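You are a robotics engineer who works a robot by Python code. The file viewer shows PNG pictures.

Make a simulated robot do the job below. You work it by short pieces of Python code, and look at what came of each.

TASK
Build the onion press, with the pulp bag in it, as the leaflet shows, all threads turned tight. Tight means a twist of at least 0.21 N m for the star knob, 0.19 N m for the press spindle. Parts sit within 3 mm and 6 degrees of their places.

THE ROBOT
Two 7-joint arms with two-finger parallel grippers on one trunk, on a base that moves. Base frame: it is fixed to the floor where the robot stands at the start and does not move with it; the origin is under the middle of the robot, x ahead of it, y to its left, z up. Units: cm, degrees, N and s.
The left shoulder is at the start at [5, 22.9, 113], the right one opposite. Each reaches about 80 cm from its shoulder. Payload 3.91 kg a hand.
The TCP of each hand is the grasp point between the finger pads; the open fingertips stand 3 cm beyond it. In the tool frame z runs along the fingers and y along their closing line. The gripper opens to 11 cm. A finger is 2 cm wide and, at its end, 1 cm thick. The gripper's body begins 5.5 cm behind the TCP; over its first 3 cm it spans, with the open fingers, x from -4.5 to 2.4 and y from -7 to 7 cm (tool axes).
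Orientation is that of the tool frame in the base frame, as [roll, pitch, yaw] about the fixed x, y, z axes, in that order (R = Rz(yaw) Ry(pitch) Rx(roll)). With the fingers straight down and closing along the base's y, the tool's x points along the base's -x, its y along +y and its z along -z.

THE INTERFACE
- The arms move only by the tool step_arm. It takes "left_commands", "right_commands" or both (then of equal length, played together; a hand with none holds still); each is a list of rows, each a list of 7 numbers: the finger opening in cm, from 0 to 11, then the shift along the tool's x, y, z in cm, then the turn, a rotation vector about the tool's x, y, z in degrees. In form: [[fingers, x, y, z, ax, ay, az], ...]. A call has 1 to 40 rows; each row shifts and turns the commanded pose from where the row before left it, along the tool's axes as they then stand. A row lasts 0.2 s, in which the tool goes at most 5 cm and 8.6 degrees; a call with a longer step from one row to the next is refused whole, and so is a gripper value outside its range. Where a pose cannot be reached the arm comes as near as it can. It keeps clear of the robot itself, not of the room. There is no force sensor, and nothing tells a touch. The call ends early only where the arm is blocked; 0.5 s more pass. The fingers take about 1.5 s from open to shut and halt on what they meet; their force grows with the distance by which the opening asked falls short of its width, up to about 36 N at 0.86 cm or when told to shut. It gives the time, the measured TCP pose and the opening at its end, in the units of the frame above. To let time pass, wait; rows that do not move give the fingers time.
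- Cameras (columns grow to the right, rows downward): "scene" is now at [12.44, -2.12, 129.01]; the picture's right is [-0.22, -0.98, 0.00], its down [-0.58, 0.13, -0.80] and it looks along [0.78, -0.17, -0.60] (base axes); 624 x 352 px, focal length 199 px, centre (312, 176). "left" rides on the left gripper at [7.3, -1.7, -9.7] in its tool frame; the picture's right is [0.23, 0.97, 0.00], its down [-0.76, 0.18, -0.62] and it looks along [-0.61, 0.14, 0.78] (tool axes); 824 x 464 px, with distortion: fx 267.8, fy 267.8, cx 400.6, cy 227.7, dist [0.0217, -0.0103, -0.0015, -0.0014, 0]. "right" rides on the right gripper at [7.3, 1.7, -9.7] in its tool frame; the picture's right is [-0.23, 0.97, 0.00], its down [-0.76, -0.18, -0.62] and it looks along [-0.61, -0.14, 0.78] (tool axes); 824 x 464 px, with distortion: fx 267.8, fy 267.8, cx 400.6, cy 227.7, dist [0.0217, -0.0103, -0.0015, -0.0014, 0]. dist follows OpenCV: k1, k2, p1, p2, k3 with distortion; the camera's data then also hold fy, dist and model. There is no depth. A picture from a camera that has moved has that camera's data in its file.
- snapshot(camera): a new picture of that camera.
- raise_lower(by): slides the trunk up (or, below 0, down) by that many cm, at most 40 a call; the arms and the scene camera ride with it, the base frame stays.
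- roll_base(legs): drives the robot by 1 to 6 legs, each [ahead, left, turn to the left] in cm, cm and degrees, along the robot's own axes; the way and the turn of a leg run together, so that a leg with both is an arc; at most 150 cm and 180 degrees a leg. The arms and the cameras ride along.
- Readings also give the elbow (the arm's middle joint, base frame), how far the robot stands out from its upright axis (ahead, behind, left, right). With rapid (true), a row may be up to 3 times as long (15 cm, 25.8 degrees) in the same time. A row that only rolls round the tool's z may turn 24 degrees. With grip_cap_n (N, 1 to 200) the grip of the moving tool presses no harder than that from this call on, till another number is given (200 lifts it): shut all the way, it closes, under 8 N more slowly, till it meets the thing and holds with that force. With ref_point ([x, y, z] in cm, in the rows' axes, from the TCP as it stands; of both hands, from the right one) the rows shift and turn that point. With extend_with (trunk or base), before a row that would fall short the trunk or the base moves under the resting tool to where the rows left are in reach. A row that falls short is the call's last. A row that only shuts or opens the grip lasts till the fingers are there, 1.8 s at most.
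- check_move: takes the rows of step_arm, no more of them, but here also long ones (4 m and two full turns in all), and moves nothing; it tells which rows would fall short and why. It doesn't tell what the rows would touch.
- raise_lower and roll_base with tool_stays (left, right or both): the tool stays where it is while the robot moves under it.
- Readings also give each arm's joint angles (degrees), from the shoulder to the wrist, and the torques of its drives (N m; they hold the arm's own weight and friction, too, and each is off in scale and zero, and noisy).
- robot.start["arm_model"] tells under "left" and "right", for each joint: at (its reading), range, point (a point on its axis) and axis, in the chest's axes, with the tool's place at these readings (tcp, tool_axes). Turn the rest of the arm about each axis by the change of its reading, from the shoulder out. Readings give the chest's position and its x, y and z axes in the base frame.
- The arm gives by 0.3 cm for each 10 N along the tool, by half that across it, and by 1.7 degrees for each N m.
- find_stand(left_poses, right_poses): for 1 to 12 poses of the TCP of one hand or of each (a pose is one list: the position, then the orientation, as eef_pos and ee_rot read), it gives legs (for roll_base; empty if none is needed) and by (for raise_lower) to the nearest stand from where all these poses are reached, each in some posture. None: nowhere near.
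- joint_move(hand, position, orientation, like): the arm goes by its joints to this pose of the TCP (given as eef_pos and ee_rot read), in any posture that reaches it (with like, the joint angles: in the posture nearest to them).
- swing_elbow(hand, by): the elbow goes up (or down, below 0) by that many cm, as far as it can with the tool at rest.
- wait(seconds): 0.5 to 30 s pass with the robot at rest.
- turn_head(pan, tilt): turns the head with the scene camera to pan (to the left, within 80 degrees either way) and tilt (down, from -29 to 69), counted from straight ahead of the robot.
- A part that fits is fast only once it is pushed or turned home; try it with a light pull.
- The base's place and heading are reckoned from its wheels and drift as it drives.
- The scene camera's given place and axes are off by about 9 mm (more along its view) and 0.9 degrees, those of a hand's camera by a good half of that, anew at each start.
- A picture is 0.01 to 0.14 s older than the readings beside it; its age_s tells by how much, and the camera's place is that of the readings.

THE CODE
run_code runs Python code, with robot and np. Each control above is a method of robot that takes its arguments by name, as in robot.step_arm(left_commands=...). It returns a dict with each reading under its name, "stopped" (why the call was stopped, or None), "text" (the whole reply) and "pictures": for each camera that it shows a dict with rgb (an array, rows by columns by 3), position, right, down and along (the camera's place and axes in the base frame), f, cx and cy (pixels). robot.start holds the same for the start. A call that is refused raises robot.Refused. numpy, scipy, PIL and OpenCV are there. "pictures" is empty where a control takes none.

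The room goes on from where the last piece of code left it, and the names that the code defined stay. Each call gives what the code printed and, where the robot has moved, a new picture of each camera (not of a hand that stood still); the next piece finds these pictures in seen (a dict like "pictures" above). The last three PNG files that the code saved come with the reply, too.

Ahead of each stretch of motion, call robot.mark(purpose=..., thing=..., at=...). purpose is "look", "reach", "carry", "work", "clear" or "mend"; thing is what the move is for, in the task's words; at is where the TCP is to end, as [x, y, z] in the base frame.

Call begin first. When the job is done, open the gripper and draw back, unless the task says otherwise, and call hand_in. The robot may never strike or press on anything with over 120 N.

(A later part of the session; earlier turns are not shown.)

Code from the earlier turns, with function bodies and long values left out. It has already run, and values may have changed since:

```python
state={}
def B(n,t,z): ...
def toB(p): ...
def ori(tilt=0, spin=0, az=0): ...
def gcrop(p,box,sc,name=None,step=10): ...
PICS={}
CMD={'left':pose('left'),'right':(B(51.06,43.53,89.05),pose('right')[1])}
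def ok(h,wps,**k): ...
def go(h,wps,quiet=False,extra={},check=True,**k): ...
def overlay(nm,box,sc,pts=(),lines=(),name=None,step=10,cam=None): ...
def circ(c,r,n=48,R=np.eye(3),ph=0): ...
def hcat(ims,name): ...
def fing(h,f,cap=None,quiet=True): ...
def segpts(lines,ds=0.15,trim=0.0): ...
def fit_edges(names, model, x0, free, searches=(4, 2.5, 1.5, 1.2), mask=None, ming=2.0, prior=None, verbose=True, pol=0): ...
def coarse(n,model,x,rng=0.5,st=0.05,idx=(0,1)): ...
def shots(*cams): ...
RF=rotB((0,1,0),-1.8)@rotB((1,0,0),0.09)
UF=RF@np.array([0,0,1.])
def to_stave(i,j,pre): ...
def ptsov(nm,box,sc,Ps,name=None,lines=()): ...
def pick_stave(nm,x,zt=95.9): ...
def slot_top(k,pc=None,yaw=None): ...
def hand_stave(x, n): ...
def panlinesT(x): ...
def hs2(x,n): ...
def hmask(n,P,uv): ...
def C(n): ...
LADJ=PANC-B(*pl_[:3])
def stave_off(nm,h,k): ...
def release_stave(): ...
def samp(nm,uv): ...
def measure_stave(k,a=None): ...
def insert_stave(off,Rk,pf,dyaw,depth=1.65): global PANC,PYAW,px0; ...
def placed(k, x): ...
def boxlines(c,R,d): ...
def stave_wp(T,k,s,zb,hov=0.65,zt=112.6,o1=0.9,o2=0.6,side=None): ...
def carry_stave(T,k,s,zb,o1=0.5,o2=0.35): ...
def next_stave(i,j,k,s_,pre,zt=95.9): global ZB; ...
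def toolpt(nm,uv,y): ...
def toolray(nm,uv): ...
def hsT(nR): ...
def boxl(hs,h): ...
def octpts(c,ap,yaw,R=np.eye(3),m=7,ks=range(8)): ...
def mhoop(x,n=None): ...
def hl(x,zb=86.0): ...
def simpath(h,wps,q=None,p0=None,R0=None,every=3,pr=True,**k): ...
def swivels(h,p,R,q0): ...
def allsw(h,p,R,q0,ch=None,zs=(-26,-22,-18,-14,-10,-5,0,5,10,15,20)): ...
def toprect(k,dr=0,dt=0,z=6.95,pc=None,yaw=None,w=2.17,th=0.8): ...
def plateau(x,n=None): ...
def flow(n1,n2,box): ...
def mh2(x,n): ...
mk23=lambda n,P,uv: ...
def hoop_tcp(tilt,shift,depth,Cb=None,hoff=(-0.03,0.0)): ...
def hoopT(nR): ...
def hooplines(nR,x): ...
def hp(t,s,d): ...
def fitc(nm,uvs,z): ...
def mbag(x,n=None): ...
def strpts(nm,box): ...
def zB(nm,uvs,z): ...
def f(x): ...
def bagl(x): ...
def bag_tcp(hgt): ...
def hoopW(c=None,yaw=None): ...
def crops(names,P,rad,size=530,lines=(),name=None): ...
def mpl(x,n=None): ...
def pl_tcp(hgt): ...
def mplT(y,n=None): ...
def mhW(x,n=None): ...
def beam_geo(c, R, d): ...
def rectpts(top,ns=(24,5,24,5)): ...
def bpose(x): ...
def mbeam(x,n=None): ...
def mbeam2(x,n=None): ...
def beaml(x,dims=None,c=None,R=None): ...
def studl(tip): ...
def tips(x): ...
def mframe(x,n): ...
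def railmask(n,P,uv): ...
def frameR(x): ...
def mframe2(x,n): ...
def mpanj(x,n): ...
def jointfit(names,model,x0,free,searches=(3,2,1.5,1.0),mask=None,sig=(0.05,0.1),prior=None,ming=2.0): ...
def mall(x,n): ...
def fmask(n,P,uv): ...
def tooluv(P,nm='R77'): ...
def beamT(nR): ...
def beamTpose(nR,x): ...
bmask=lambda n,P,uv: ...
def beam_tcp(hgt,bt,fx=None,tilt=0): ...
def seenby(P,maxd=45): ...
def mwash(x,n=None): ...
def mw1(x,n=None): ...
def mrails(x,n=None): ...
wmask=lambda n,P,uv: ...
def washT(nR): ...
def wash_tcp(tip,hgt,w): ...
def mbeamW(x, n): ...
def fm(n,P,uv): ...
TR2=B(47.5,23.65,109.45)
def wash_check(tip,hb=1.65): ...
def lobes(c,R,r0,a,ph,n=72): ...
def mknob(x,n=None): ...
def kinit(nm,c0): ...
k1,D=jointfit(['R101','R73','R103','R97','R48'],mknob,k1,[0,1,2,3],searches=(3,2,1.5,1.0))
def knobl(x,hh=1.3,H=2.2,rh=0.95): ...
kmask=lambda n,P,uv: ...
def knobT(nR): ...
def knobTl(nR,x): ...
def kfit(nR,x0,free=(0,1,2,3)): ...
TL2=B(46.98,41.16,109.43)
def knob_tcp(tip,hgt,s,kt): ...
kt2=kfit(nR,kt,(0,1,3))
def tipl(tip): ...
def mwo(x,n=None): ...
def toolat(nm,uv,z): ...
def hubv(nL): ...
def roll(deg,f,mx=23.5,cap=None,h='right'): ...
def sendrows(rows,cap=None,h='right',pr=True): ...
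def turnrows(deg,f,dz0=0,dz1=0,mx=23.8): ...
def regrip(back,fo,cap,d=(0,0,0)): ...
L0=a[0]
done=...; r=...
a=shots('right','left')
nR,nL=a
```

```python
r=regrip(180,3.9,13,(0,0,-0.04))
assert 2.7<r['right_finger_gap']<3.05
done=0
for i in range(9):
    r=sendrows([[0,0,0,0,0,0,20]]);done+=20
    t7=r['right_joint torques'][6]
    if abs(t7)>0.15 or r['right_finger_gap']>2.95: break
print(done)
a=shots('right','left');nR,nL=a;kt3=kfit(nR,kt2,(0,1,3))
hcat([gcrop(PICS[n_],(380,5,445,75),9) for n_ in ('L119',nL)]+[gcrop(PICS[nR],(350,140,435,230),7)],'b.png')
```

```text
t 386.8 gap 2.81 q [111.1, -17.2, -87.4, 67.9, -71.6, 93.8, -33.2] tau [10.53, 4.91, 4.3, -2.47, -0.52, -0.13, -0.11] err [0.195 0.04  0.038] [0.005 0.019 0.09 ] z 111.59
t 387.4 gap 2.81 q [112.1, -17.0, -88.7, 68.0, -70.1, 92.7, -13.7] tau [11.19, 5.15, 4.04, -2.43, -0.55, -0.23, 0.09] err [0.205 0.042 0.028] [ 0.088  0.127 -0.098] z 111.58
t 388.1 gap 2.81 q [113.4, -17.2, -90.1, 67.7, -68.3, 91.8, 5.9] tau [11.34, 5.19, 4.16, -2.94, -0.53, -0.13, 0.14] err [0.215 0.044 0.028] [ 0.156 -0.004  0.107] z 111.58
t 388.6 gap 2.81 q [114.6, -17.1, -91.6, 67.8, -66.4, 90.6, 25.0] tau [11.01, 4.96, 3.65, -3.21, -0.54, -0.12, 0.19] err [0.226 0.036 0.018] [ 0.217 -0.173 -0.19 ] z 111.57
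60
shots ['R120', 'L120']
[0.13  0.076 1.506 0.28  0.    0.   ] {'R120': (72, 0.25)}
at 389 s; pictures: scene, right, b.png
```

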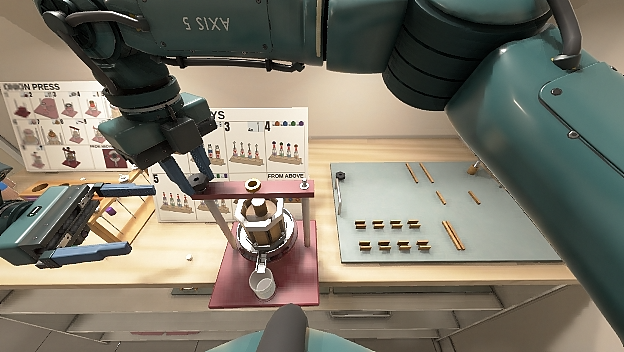

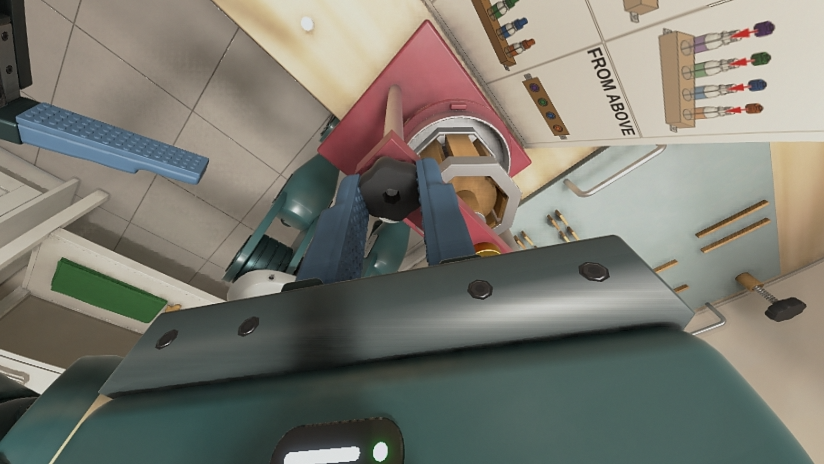

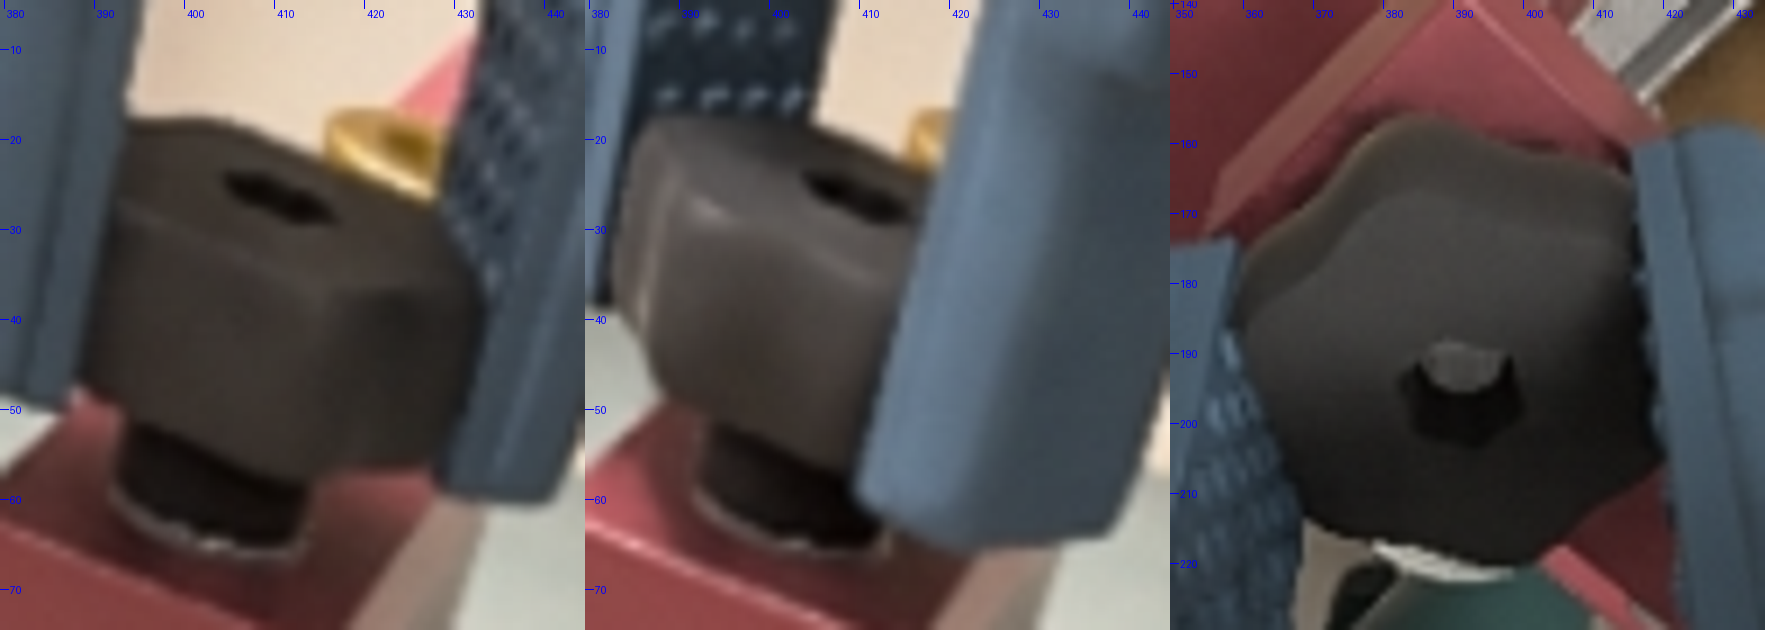

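```python
for i in range(7):
    r=sendrows([[0,0,0,0,0,0,16]],cap=20)
    t7=r['right_joint torques'][6]
    if t7>0.36 or r['right_finger_gap']>2.98: break
a=shots('right','left');nR,nL=a;kt3=kfit(nR,kt2,(0,1,3))
hcat([gcrop(PICS[n_],(380,5,445,75),9) for n_ in ('L120',nL)]+[gcrop(PICS[nR],(350,140,435,230),7)],'b.png')
```

```text
t 389.4 gap 2.83 q [115.7, -17.2, -92.9, 67.8, -64.8, 89.5, 40.6] tau [11.21, 5.54, 3.68, -3.49, -0.57, -0.13, 0.19] err [0.238 0.028 0.018] [ 0.292 -0.152 -0.287] z 111.57
t 390.3 gap 2.83 q [116.9, -17.3, -94.3, 67.7, -63.0, 88.4, 56.3] tau [10.75, 5.42, 3.74, -3.87, -0.62, -0.5, 0.23] err [0.238 0.028 0.018] [ 0.168 -0.13  -0.089] z 111.57
t 390.8 gap 2.83 q [119.2, -17.5, -96.9, 67.7, -59.8, 86.6, 70.8] tau [11.06, 5.55, 3.55, -4.25, -0.6, -0.57, 0.32] err [0.249 0.02  0.018] [ 0.    -0.277 -0.495] z 111.57
t 391.5 gap 2.83 q [120.6, -17.7, -98.5, 67.8, -57.7, 85.3, 86.2] tau [10.87, 6.06, 3.75, -3.63, -0.29, -0.51, 0.35] err [0.228 0.026 0.008] [-0.001 -0.191 -0.501] z 111.56
t 392.0 gap 2.83 q [122.1, -17.9, -100.2, 67.8, -55.5, 84.1, 101.3] tau [10.71, 5.87, 3.63, -3.81, -0.26, -0.66, 0.38] err [ 0.24   0.018 -0.002] [ 0.111 -0.166 -0.406] z 111.55
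shots ['R121', 'L121']
[ 0.114  0.079  1.506 -1.454  0.     0.   ] {'R121': (72, 0.35)}
at 392 s; pictures: scene, right, b.png
```

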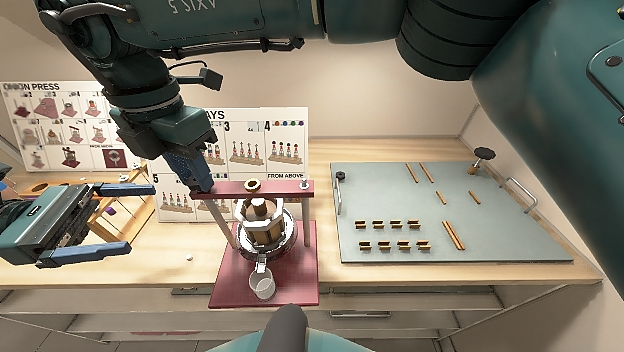

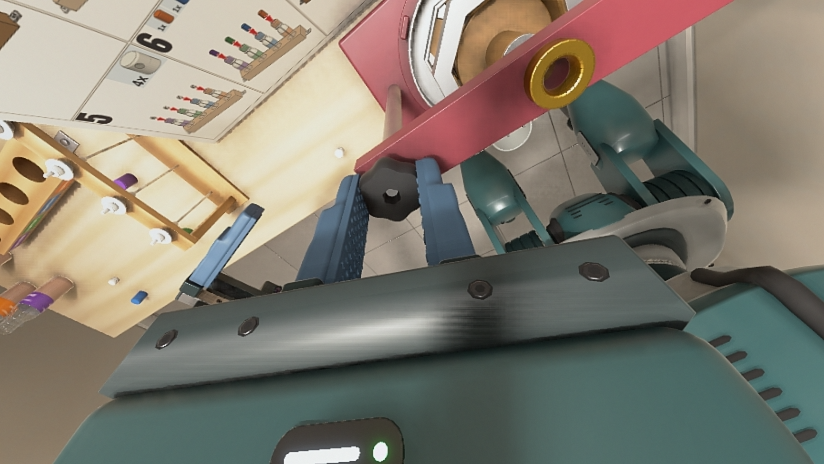

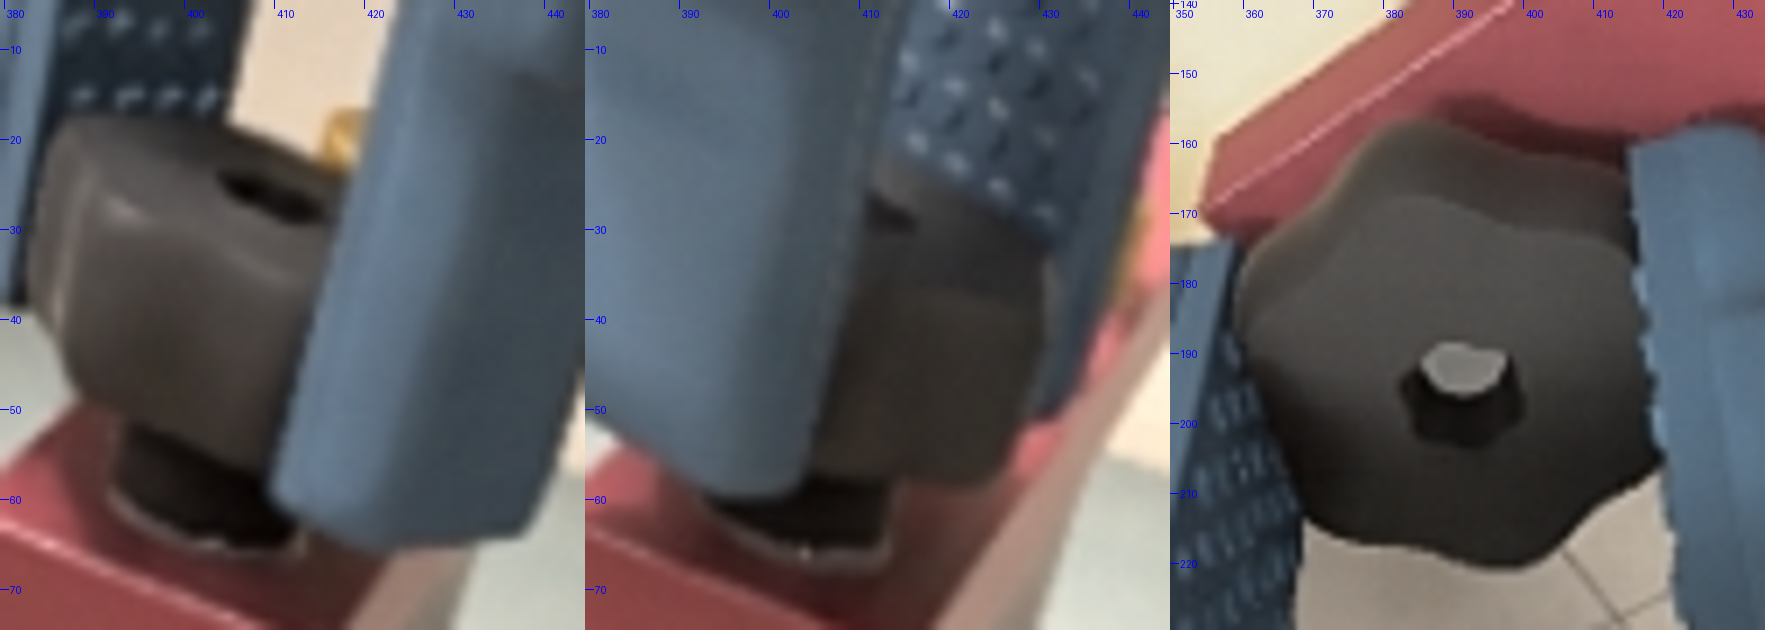

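```python
p,R=CMD['right'];robot.mark(purpose="clear",thing="star knob",at=list(p+UF*5));AXL=p.copy();print('left axis cmd',toB(p))
fing('right',4.0);print(state['right_joint torques'])
RK=ori(0,176.5);Tk=B(72.4,12.89,89.7)
wp=[(p+UF*3.2,R,4.0),(B(48,37,116.5),R,4.0),(B(55,20,116),ori(0,168),4.2),(B(66,12.5,107),RK,4.4),(Tk+B(-0.3,0,6),RK,4.4),(Tk+B(0,0,2.6),RK,4.4)]
robot.mark(purpose="reach",thing="star knob",at=list(Tk))
go('right',wp,blend=1)
a=shots('right','left');nR,nL=a
y=fit_edges([nR],mknob,coarse(nR,mknob,k1,0.3),[0,1,3],searches=(1.5,1.0),mask=kmask)
overlay(nR,(335,110,455,240),7,lines=knobl(y,1.2,rh=0.8),name='a.png');gcrop(PICS[nL],(360,0,460,90),9,'b.png')
```

```text
left axis cmd [ 46.748  41.11  111.552]
gap 4.01 t 392.9 None
[9.73, 5.4, 3.61, -2.73, -0.17, -0.08, -0.07]
t 396.8 stopped None
right pos [73.71, -0.39, 92.31] B [72.569 12.922 92.31 ] rot [-179.9, 0.1, -13.9] gap 4.45 q [91.3, 7.4, -110.1, 42.2, -73.9, 77.8, 36.9] tau [16.32, 0.4, 2.98, -0.85, -0.12, -0.14, 0.01] elbowB [ 47.03   -1.759 117.02 ]
  err B [0.169 0.032 0.01 ] [ 0.1 -0.1  0. ]
shots ['R122', 'L122']
[72.268 13.135 88.176 56.078  1.506  0.105  0.433  0.038  0.     0.   ] {'R122': (91, 0.14)}
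at 397 s; pictures: scene, right, a.png, b.png
```

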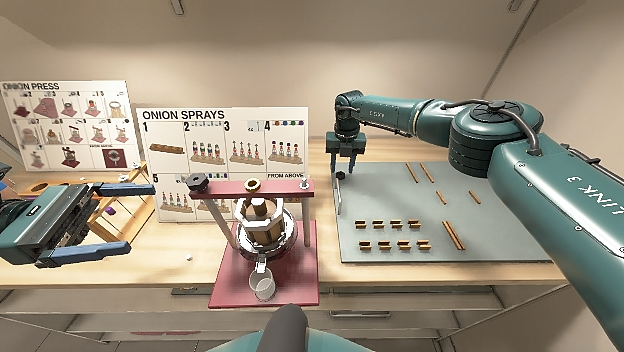

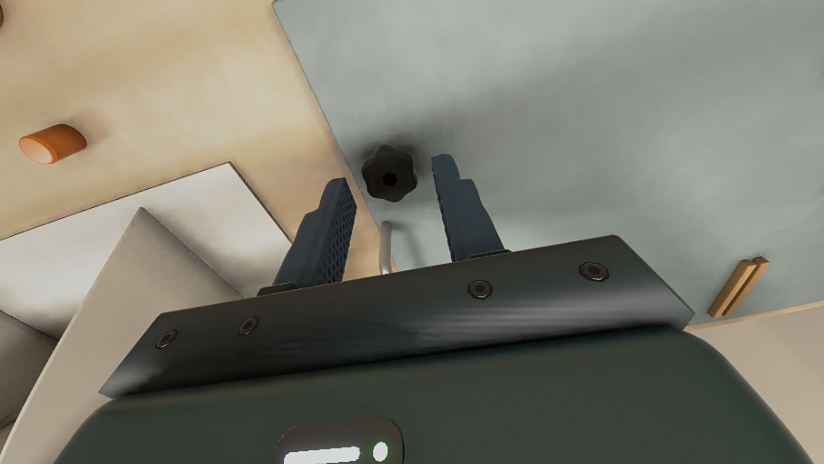

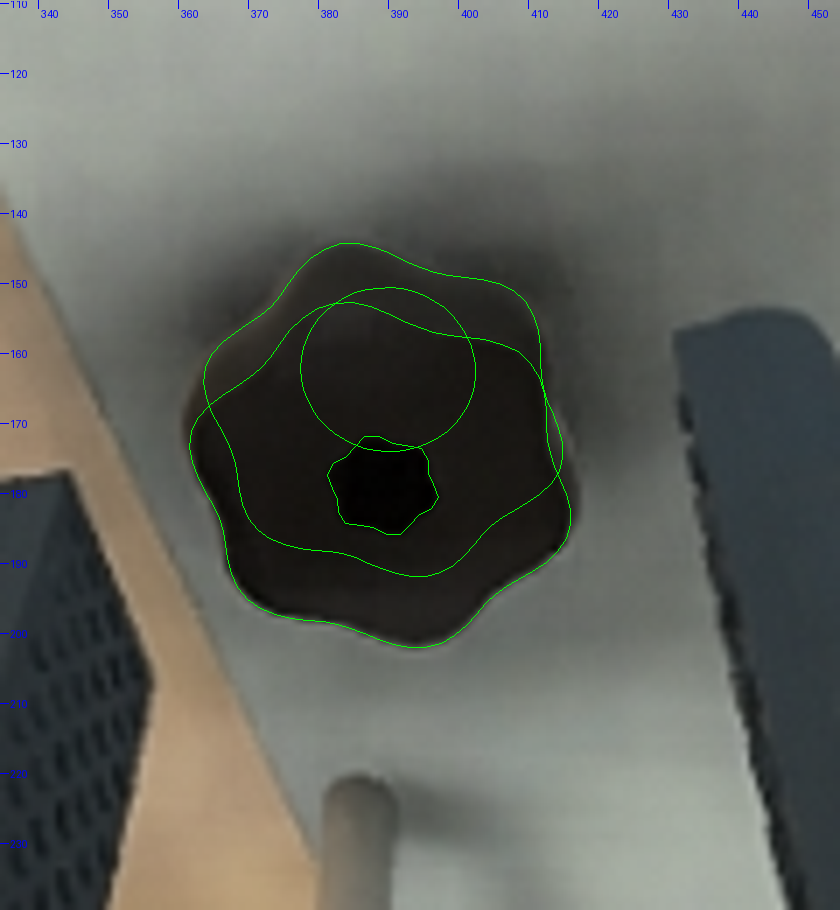

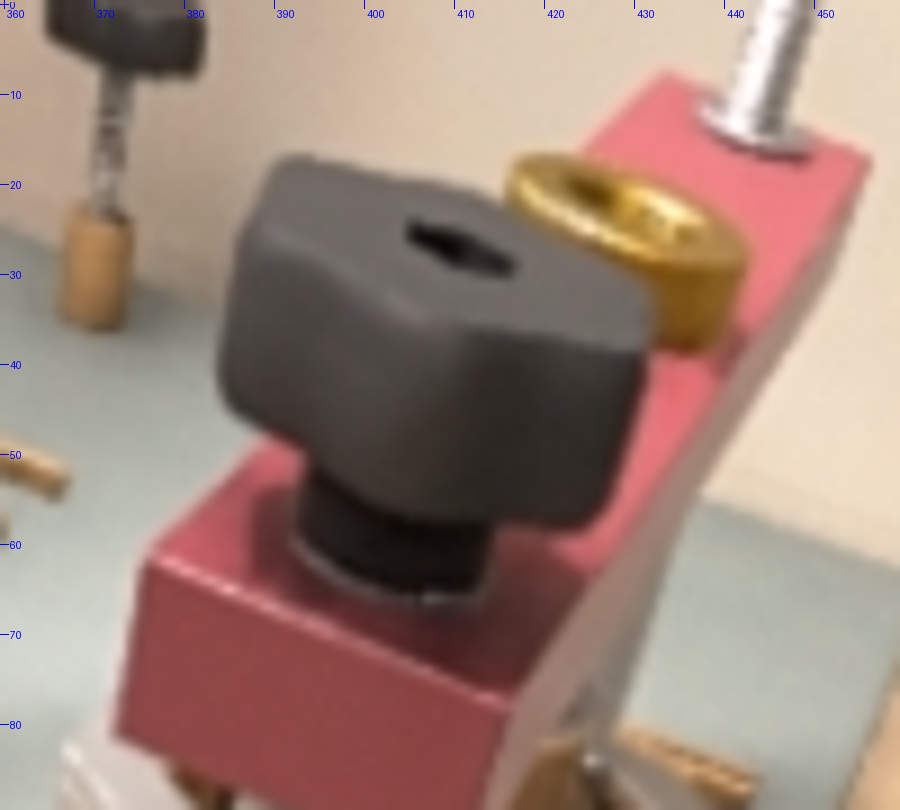

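```python
import inspect
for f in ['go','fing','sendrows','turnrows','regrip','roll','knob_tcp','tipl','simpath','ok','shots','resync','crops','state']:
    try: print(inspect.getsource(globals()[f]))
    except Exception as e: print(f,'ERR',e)
print(y); print(toB(CMD['right'][0]))
```

```text
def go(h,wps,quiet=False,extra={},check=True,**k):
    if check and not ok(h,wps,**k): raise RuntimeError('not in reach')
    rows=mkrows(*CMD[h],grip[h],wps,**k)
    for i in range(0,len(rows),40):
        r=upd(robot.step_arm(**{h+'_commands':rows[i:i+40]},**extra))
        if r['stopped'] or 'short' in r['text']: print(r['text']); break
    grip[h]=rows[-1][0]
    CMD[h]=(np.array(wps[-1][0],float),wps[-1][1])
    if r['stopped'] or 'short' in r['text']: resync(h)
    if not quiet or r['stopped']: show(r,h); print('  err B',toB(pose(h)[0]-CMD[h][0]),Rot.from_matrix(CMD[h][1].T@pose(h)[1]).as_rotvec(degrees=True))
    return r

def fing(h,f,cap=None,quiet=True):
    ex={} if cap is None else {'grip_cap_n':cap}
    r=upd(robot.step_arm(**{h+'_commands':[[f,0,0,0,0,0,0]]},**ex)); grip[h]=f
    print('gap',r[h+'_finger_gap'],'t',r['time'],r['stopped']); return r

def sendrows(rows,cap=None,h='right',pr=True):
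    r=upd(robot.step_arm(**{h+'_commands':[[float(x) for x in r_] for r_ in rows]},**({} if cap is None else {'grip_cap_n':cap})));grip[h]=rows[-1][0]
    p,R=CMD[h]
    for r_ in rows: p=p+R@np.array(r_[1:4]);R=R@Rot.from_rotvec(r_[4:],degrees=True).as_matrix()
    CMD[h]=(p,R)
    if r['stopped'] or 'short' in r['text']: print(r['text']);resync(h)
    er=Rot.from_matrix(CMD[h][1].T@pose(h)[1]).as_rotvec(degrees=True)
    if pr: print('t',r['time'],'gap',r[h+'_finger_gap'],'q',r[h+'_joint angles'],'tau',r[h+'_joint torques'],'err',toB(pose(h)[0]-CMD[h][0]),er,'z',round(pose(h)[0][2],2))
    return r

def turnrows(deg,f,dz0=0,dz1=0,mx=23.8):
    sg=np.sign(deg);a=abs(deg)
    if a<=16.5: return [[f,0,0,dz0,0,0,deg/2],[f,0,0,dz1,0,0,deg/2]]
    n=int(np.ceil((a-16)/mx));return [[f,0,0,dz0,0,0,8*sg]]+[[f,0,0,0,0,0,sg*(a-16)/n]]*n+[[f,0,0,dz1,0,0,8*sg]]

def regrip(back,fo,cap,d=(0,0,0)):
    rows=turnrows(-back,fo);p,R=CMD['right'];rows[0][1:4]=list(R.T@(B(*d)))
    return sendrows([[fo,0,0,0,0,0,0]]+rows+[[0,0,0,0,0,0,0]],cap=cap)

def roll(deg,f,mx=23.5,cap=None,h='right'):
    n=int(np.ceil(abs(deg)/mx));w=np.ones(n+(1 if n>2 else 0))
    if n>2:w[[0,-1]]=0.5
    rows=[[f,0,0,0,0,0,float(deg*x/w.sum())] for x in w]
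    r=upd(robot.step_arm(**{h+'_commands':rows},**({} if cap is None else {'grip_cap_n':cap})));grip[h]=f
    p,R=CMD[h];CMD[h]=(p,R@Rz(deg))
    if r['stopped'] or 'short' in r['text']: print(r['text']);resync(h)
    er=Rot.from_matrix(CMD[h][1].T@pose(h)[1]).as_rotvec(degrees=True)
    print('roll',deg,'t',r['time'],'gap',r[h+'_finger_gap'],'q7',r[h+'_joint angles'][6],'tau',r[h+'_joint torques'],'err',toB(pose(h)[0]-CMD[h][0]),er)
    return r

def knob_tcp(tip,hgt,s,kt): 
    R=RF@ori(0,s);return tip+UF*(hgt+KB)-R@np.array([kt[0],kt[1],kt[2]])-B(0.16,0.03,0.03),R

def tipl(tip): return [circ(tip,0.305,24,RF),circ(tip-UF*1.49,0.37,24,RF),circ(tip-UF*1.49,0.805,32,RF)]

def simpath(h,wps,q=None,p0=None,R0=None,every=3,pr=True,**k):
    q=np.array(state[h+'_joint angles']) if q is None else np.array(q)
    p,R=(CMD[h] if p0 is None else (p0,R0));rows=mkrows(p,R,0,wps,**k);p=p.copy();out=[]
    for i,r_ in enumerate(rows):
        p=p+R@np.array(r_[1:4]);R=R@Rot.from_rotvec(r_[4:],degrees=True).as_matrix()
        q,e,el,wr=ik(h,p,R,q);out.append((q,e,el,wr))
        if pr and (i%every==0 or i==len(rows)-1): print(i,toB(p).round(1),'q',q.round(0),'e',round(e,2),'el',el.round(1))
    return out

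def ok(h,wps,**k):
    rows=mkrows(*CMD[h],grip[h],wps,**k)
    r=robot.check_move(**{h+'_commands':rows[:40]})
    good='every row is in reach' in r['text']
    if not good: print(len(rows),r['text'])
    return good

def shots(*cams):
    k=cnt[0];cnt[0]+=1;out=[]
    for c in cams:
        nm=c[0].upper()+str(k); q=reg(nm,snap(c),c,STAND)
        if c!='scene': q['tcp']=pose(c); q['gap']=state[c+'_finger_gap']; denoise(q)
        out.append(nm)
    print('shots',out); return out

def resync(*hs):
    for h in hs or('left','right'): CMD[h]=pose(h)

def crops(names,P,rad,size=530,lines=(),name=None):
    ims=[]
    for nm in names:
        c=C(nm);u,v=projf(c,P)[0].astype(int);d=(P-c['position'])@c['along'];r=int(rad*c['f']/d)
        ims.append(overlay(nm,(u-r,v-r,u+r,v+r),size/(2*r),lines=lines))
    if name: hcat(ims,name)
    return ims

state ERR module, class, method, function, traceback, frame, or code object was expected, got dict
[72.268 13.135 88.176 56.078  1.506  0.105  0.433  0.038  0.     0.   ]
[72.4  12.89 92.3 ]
at 397 s; pictures: none, as the robot has not moved
```

```python
p,R=CMD['right'];p_,R_=PICS[nR]['tcp'];T=p+B(y[0],y[1],0)-B(*toB(p_)[:2],0);T[2]=89.72
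print(toB(T))
robot.mark(purpose='reach',thing='second star knob',at=[float(x) for x in T])
go('right',[(T,RK,3.9)],v=1.2); r=fing('right',0,cap=18)
print(r['right_joint angles'],r['right_joint torques'])
nR,=shots('right')
```

```text
[72.139 13.111 89.72 ]
t 398.2 stopped None
right pos [73.54, -0.1, 89.71] B [72.35  13.177 89.71 ] rot [-179.9, 0.1, -13.8] gap 3.96 q [88.8, 6.8, -110.7, 41.5, -74.8, 75.5, 37.0] tau [16.11, 0.64, 3.11, -0.94, -0.1, -0.04, -0.01] elbowB [ 46.443  -1.44  115.8  ]
  err B [ 0.211  0.066 -0.01 ] [ 0.1 -0.1 -0.1]
gap 2.77 t 399.3 None
[88.8, 6.8, -110.7, 41.5, -74.8, 75.5, 37.0] [15.64, 0.09, 3.08, -0.9, -0.08, -0.06, -0.07]
shots ['R123']
at 399 s; pictures: scene, right
```

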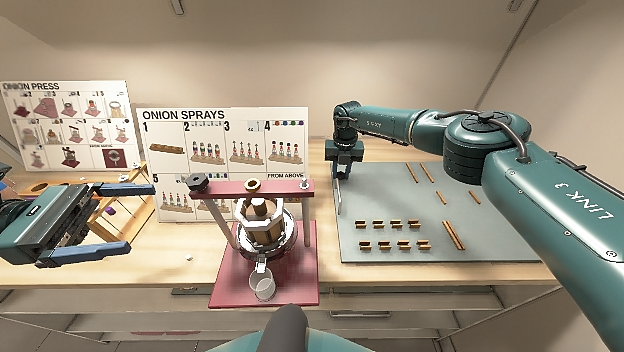

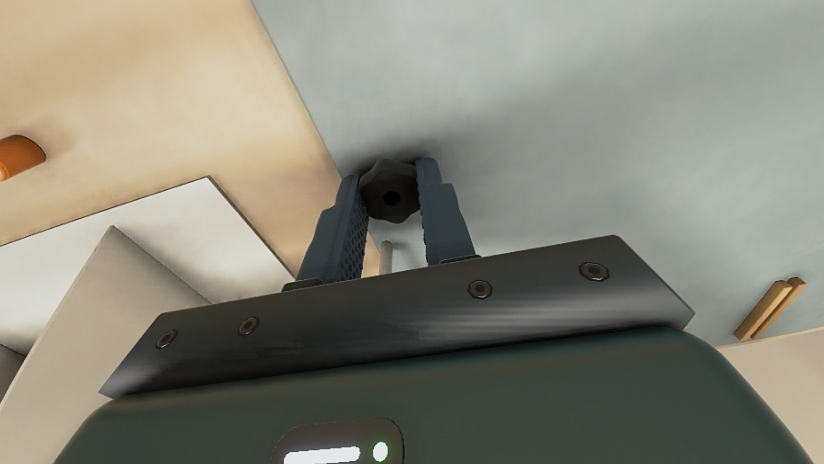

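```python
kt3=kfit(nR,kt2,(0,1,3))
hcat([overlay(nR,(340,140,450,240),7,lines=knobTl(nR,kt3))],'a.png')
s=350
pk,Rk=knob_tcp(TR2,0.6,s,[0.05,0.05,1.5]);print(toB(pk))
p,R=CMD['right']
Hh=B(47.265,23.61,113.3)
wps=[(p+B(0,0,3),R,0),(B(66,13.0,100),RF@ori(0,215),0),(B(56,14.5,112),RF@ori(0,280),0),(B(49.5,20.5,115.5),RF@ori(0,325),0),(pk,Rk,0)]
o=simpath('right',wps,blend=2,w=8.2);print(ok('right',wps,blend=2,w=8.2))
```

```text
[ 0.011  0.049  1.506 -0.721  0.     0.   ] {'R123': (73, 0.24)}
[ 47.246  23.555 113.699]
0 [71.9 13.1 91.5] q [  91.    8. -110.   45.  -75.   77.   39.] e 0.0 el [ 46.8  -2.3 117. ]
3 [68.9 13.1 96.5] q [  98.   16. -109.   62.  -76.   79.   28.] e 0.0 el [ 46.1  -6.1 120.7]
6 [ 65.2  13.2 101. ] q [ 104.   21. -106.   76.  -76.   81.   12.] e 0.0 el [ 44.8  -9.2 123.5]
9 [ 61.5  13.7 105.4] q [ 108.   25. -103.   85.  -75.   86.   -6.] e 0.0 el [ 43.6 -10.9 125.6]
12 [ 57.8  14.3 109.8] q [112.  27. -98.  92. -72.  90. -24.] e 0.0 el [ 42.6 -12.  127.4]
15 [ 54.3  16.1 112.9] q [114.  26. -93.  96. -70.  94. -41.] e 0.0 el [ 42.3 -11.5 128.6]
18 [ 50.9  19.3 114.7] q [115.  22. -89.  99. -68.  96. -57.] e 0.0 el [ 42.7  -9.5 129.3]
21 [ 48.2  22.2 114.5] q [113.  18. -85. 101. -68.  97. -74.] e 0.0 el [ 43.6  -7.3 129. ]
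23 [ 47.2  23.6 113.7] q [112.  16. -85. 101. -69.  96. -82.] e 0.0 el [ 44.1  -6.1 128.5]
True
at 399 s; pictures: scene, a.png
```

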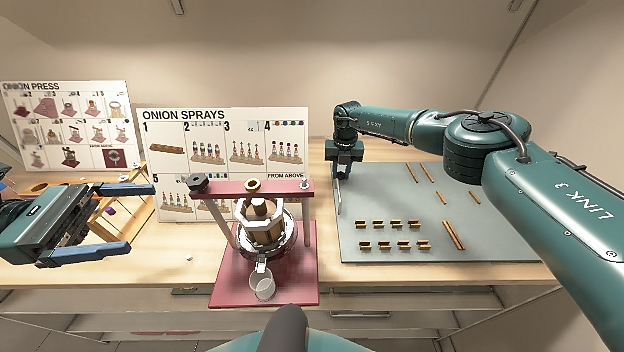

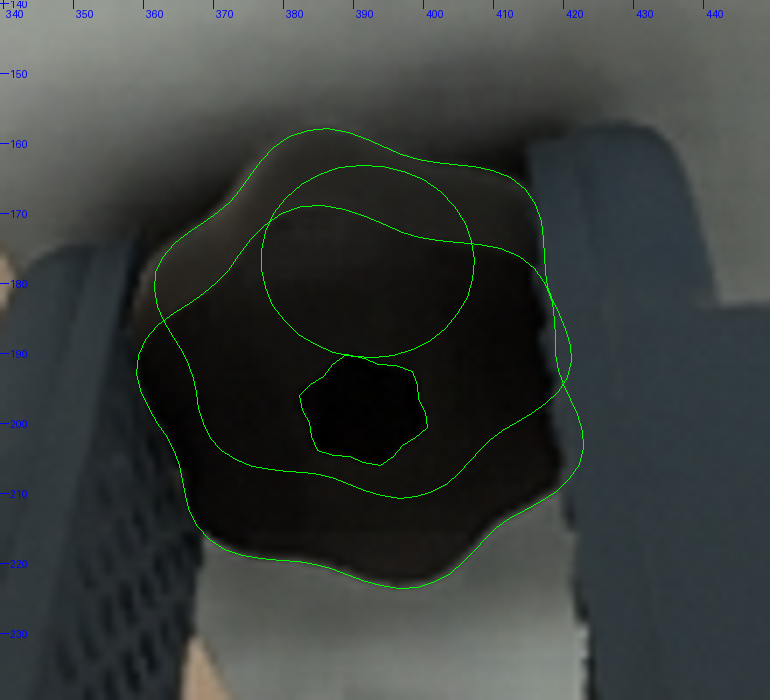

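```python
s=350
pk,Rk=knob_tcp(TR2,0.6,s,[0.0,0.03,1.5]);print(toB(pk))
p,R=CMD['right']
wps=[(p+B(0,-0.3,5),R,0),(B(64.5,10.8,101.5),RF@ori(0,215),0),(B(55,13.0,112),RF@ori(0,275),0),(B(49.0,20.5,116),RF@ori(0,325),0),(pk,Rk,0)]
robot.mark(purpose='carry',thing='second star knob',at=[float(x) for x in pk])
r=go('right',wps,blend=2,w=8.2)
nR,nL,nS=shots('right','left','scene')
```

```text
[ 47.2    23.584 113.698]
t 404.6 stopped None
right pos [50.73, 14.78, 113.71] B [ 47.229  23.695 113.71 ] rot [179.3, 1.6, 159.3] gap 2.77 q [112.1, 15.6, -84.9, 101.1, -68.6, 96.0, -81.5] tau [10.36, 1.1, 4.6, -1.74, -0.14, -0.14, -0.07] elbowB [ 43.793  -6.115 128.64 ]
  err B [0.028 0.111 0.012] [-0.29   0.154  0.297]
shots ['R124', 'L124', 'S124']
at 405 s; pictures: scene, right
```

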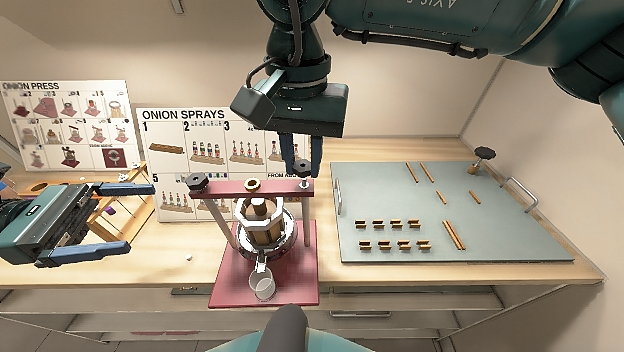

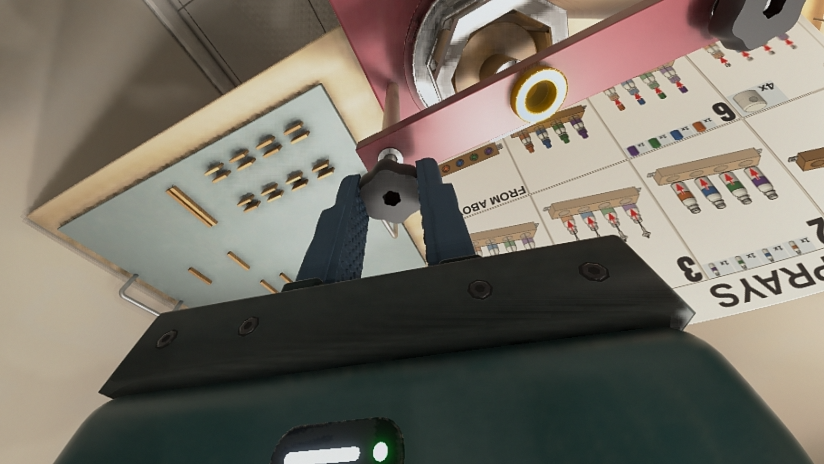

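```python
kt3=kfit(nR,kt3,(0,1,3))
p_,R_=PICS[nR]['tcp']
ims=[overlay(nR,(350,130,440,230),7,lines=knobTl(nR,kt3)[:2]+tipl(TR2)),overlay(nR,(350,130,440,230),7)]
hcat(ims,'a.png')
PICS[nL]['adj']=LADJ
hcat([overlay(nS,(285,150,325,200),14),crops([nL],TR2,3,size=700,lines=tipl(TR2)+knobTl(nR,kt3))[0]],'b.png')
```

```text
[ 0.008  0.047  1.506 -0.119  0.     0.   ] {'R124': (73, 0.23)}
at 405 s; pictures: a.png, b.png
```

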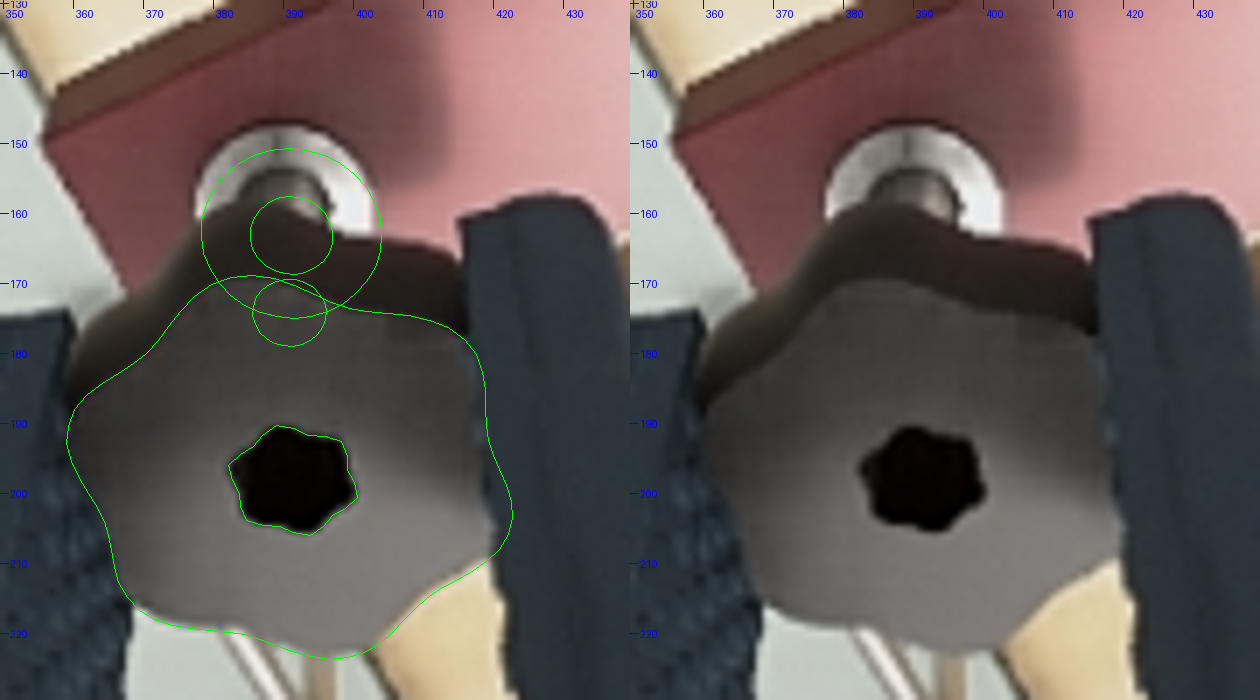

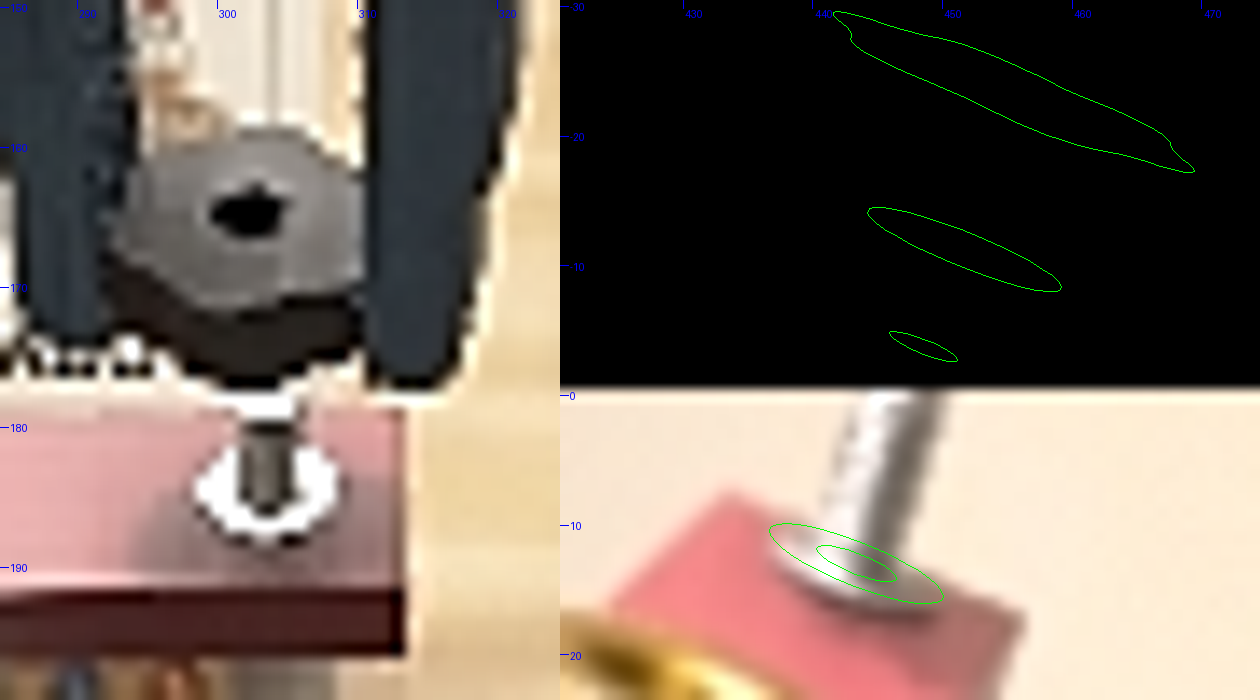

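```python
for k in range(108,125):
    nm='R%d'%k
    if nm in PICS:
        p_,R_=PICS[nm]['tcp'];x=R_[:,0];xb=toB(x)
        print(nm,toB(p_).round(2),'gap',PICS[nm]['gap'],'camaz',round(np.degrees(np.arctan2(xb[1],xb[0]))))
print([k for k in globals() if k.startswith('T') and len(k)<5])
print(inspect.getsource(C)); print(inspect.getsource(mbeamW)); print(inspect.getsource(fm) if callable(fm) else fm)
```

```text
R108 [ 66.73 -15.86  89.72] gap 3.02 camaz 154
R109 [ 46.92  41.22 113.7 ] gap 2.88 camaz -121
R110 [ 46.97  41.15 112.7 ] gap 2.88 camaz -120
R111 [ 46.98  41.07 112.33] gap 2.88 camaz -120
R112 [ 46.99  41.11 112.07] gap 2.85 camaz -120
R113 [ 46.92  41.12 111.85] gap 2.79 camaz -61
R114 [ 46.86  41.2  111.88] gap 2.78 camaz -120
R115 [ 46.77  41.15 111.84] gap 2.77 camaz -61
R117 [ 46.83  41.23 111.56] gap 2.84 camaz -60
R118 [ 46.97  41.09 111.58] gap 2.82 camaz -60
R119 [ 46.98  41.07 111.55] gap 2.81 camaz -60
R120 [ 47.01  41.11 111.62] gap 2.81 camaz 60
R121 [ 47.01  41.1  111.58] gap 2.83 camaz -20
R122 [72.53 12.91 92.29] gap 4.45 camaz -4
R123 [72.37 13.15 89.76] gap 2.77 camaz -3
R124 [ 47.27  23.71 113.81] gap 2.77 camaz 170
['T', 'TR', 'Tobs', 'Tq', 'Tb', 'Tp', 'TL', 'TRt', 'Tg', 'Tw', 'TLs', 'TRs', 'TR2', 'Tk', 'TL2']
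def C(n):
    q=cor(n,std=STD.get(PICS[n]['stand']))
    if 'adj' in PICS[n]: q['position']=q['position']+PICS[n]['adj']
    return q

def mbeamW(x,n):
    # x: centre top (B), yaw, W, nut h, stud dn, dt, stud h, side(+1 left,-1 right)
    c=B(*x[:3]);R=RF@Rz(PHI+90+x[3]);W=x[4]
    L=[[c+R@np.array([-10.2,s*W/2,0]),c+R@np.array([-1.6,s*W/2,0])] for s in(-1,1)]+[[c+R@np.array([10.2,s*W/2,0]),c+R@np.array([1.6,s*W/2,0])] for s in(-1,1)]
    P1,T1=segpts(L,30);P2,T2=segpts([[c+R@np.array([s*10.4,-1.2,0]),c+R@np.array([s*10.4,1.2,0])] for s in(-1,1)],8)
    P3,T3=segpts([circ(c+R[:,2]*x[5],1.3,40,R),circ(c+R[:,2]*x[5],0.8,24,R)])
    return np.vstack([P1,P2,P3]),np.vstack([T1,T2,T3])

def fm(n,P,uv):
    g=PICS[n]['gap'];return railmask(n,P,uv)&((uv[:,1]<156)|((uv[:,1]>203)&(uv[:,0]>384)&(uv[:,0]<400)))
at 405 s; pictures: none, as the robot has not moved
```

```python
def washfit(nm,tip,vmax):
    c0=toB(tip-UF*1.49)
    def mod(x,n=None): return segpts([circ(B(*x[:3]),0.805,64,RF)])
    x=fit_edges([nm],mod,c0,[0,1],searches=(4,2.5,1.5,1.0),mask=lambda n,P,uv:uv[:,1]<vmax)
    p_,R_=PICS[nm]['tcp'];print(nm,'washer B',x.round(3),'tool',(R_.T@(B(*x)-p_)).round(3))
    return x
print(toB(TL2),toB(TR2))
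a=washfit('R109',TL2,158);b=washfit('R110',TL2,160);c=washfit('R124',TR2,160)
hcat([overlay(n_,(365,135,415,185),9,lines=[circ(B(*x_),0.805,64,RF),circ(B(*x_),0.4,64,RF)]) for n_,x_ in(('R109',a),('R110',b),('R124',c))],'a.png')
xb,D=jointfit(['R124'],mbeamW,[47.4,32.3,107.8,0,3.0,0.75],[0,1,2,3,4,5],mask=lambda n,P,uv:railmask(n,P,uv)&((uv[:,1]<150)|(uv[:,0]>440)),sig=(0.001,0.001))
ptsov('R124',(340,0,824,200),2.8,mbeamW(xb,'R124')[0],'b.png')
```

```text
[ 46.98  41.16 109.43] [ 47.5   23.65 109.45]
[ 46.865  41.031 107.941] {'R109': (33, 0.13)}
R109 washer B [ 46.865  41.031 107.941] tool [0.286 0.098 5.753]
[ 46.891  41.073 107.941] {'R110': (22, 0.16)}
R110 washer B [ 46.891  41.073 107.941] tool [0.175 0.157 4.758]
[ 47.352  23.67  107.961] {'R124': (32, 0.18)}
R124 washer B [ 47.352  23.67  107.961] tool [ 0.069 -0.087  5.847]
[47.407, 32.579, 107.56, 0.773, 3.152, 0.446] {'R124': (119, 0.25)}
sd [0.04, 0.037, 0.097, 0.135, 0.029, 0.037]
at 405 s; pictures: a.png, b.png
```

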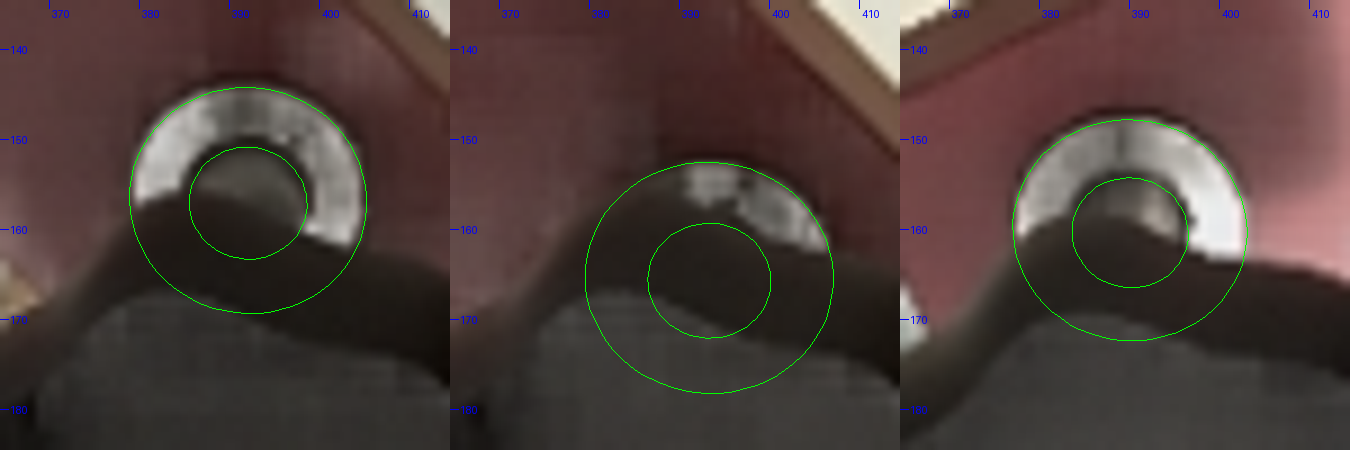

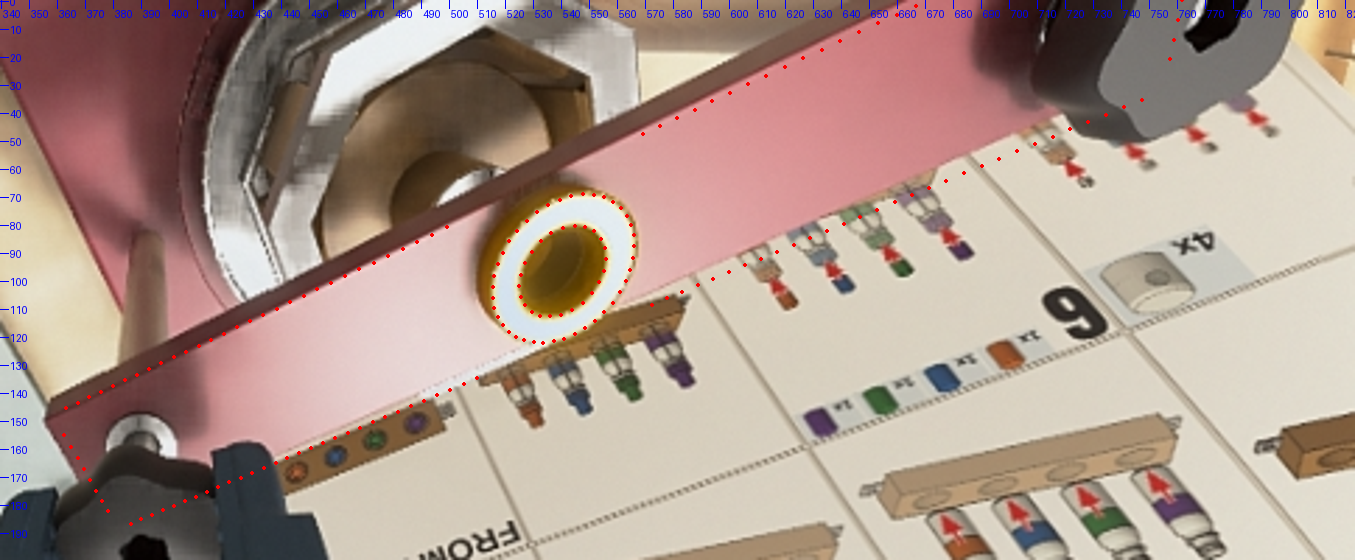

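```python
p,R=CMD['right']
robot.mark(purpose='carry',thing='second star knob',at=[float(x) for x in B(47.25,23.55,111.9)])
r=go('right',[(p-UF*0.45+B(0,-0.08,0),R,0)],v=0.6)
nR,nS=shots('right','scene')
c=washfit(nR,TR2,162)
hcat([overlay(nR,(365,135,415,185),12,lines=[circ(B(*c),0.805,64,RF),circ(B(*c),0.4,64,RF)]),overlay(nS,(285,150,325,200),12)],'a.png')
```

```text
t 405.2 stopped None
right pos [50.73, 14.57, 113.24] B [ 47.266  23.488 113.24 ] rot [179.5, 1.6, 159.3] gap 2.77 q [111.6, 15.8, -85.2, 101.6, -69.0, 95.6, -81.4] tau [10.71, 1.76, 4.74, -1.34, -0.11, -0.12, -0.02] elbowB [ 43.924  -6.162 128.49 ]
  err B [ 0.052 -0.016 -0.008] [-0.09   0.155  0.296]
shots ['R125', 'S125']
[ 47.647  23.501 107.961] {'R125': (13, 0.14)}
R125 washer B [ 47.647  23.501 107.961] tool [-0.206 -0.002  5.287]
at 405 s; pictures: scene, right, a.png
```

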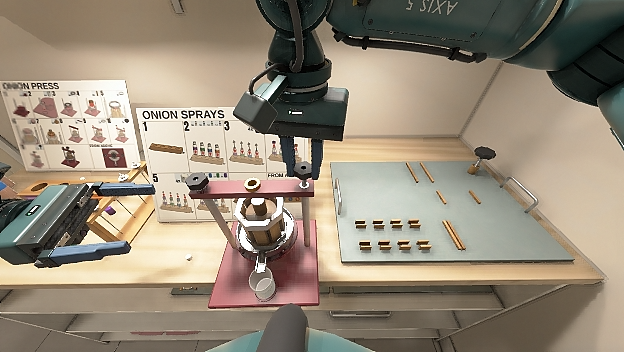

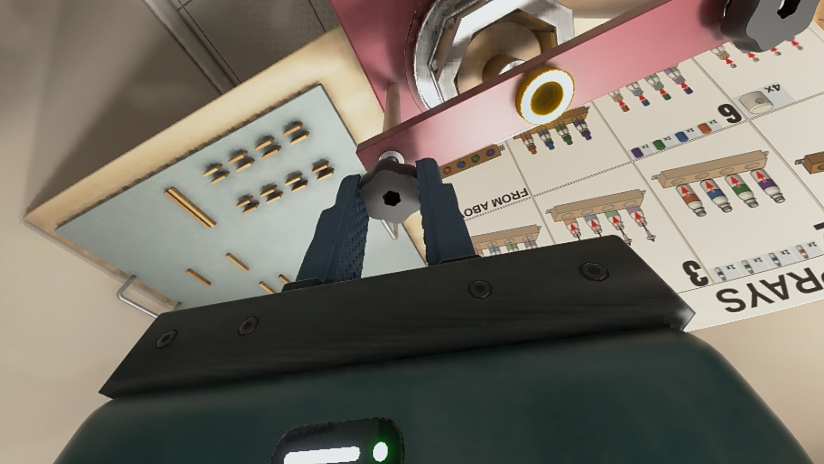

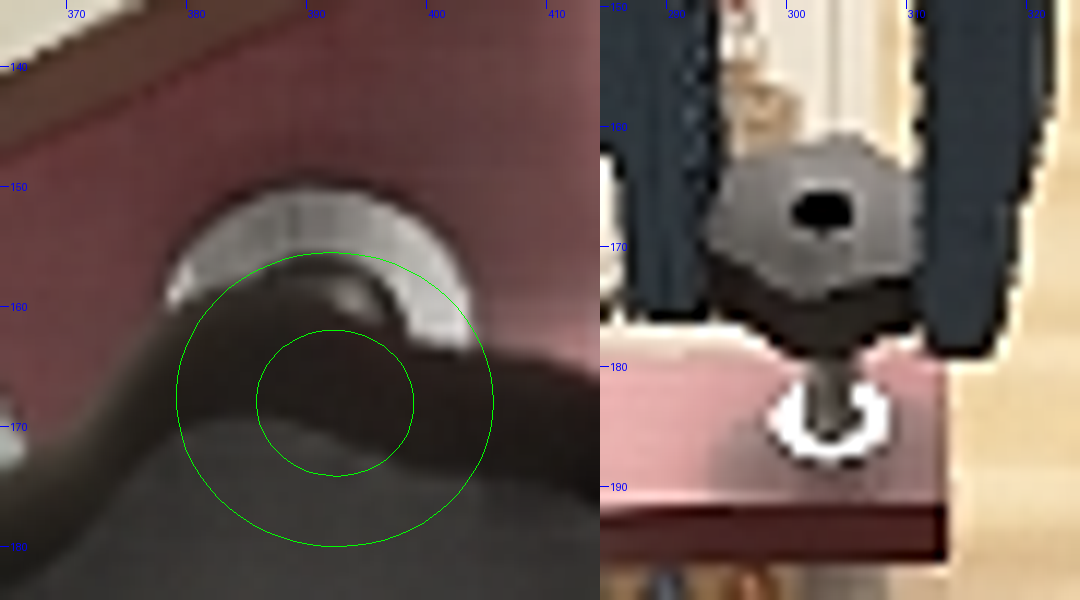

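```python
c=washfit(nR,B(47.28,23.62,109.45),161)
hcat([overlay(nR,(365,135,415,185),12,lines=[circ(B(*c),0.805,64,RF),circ(B(*c),0.4,64,RF)])],'a.png')
print(toB(PICS[nR]['tcp'][0]))
```

```text
[ 47.325  23.557 107.961] {'R125': (27, 0.13)}
R125 washer B [ 47.325  23.557 107.961] tool [ 0.121 -0.004  5.278]
[ 47.295  23.516 113.24 ]
at 405 s; pictures: a.png
```

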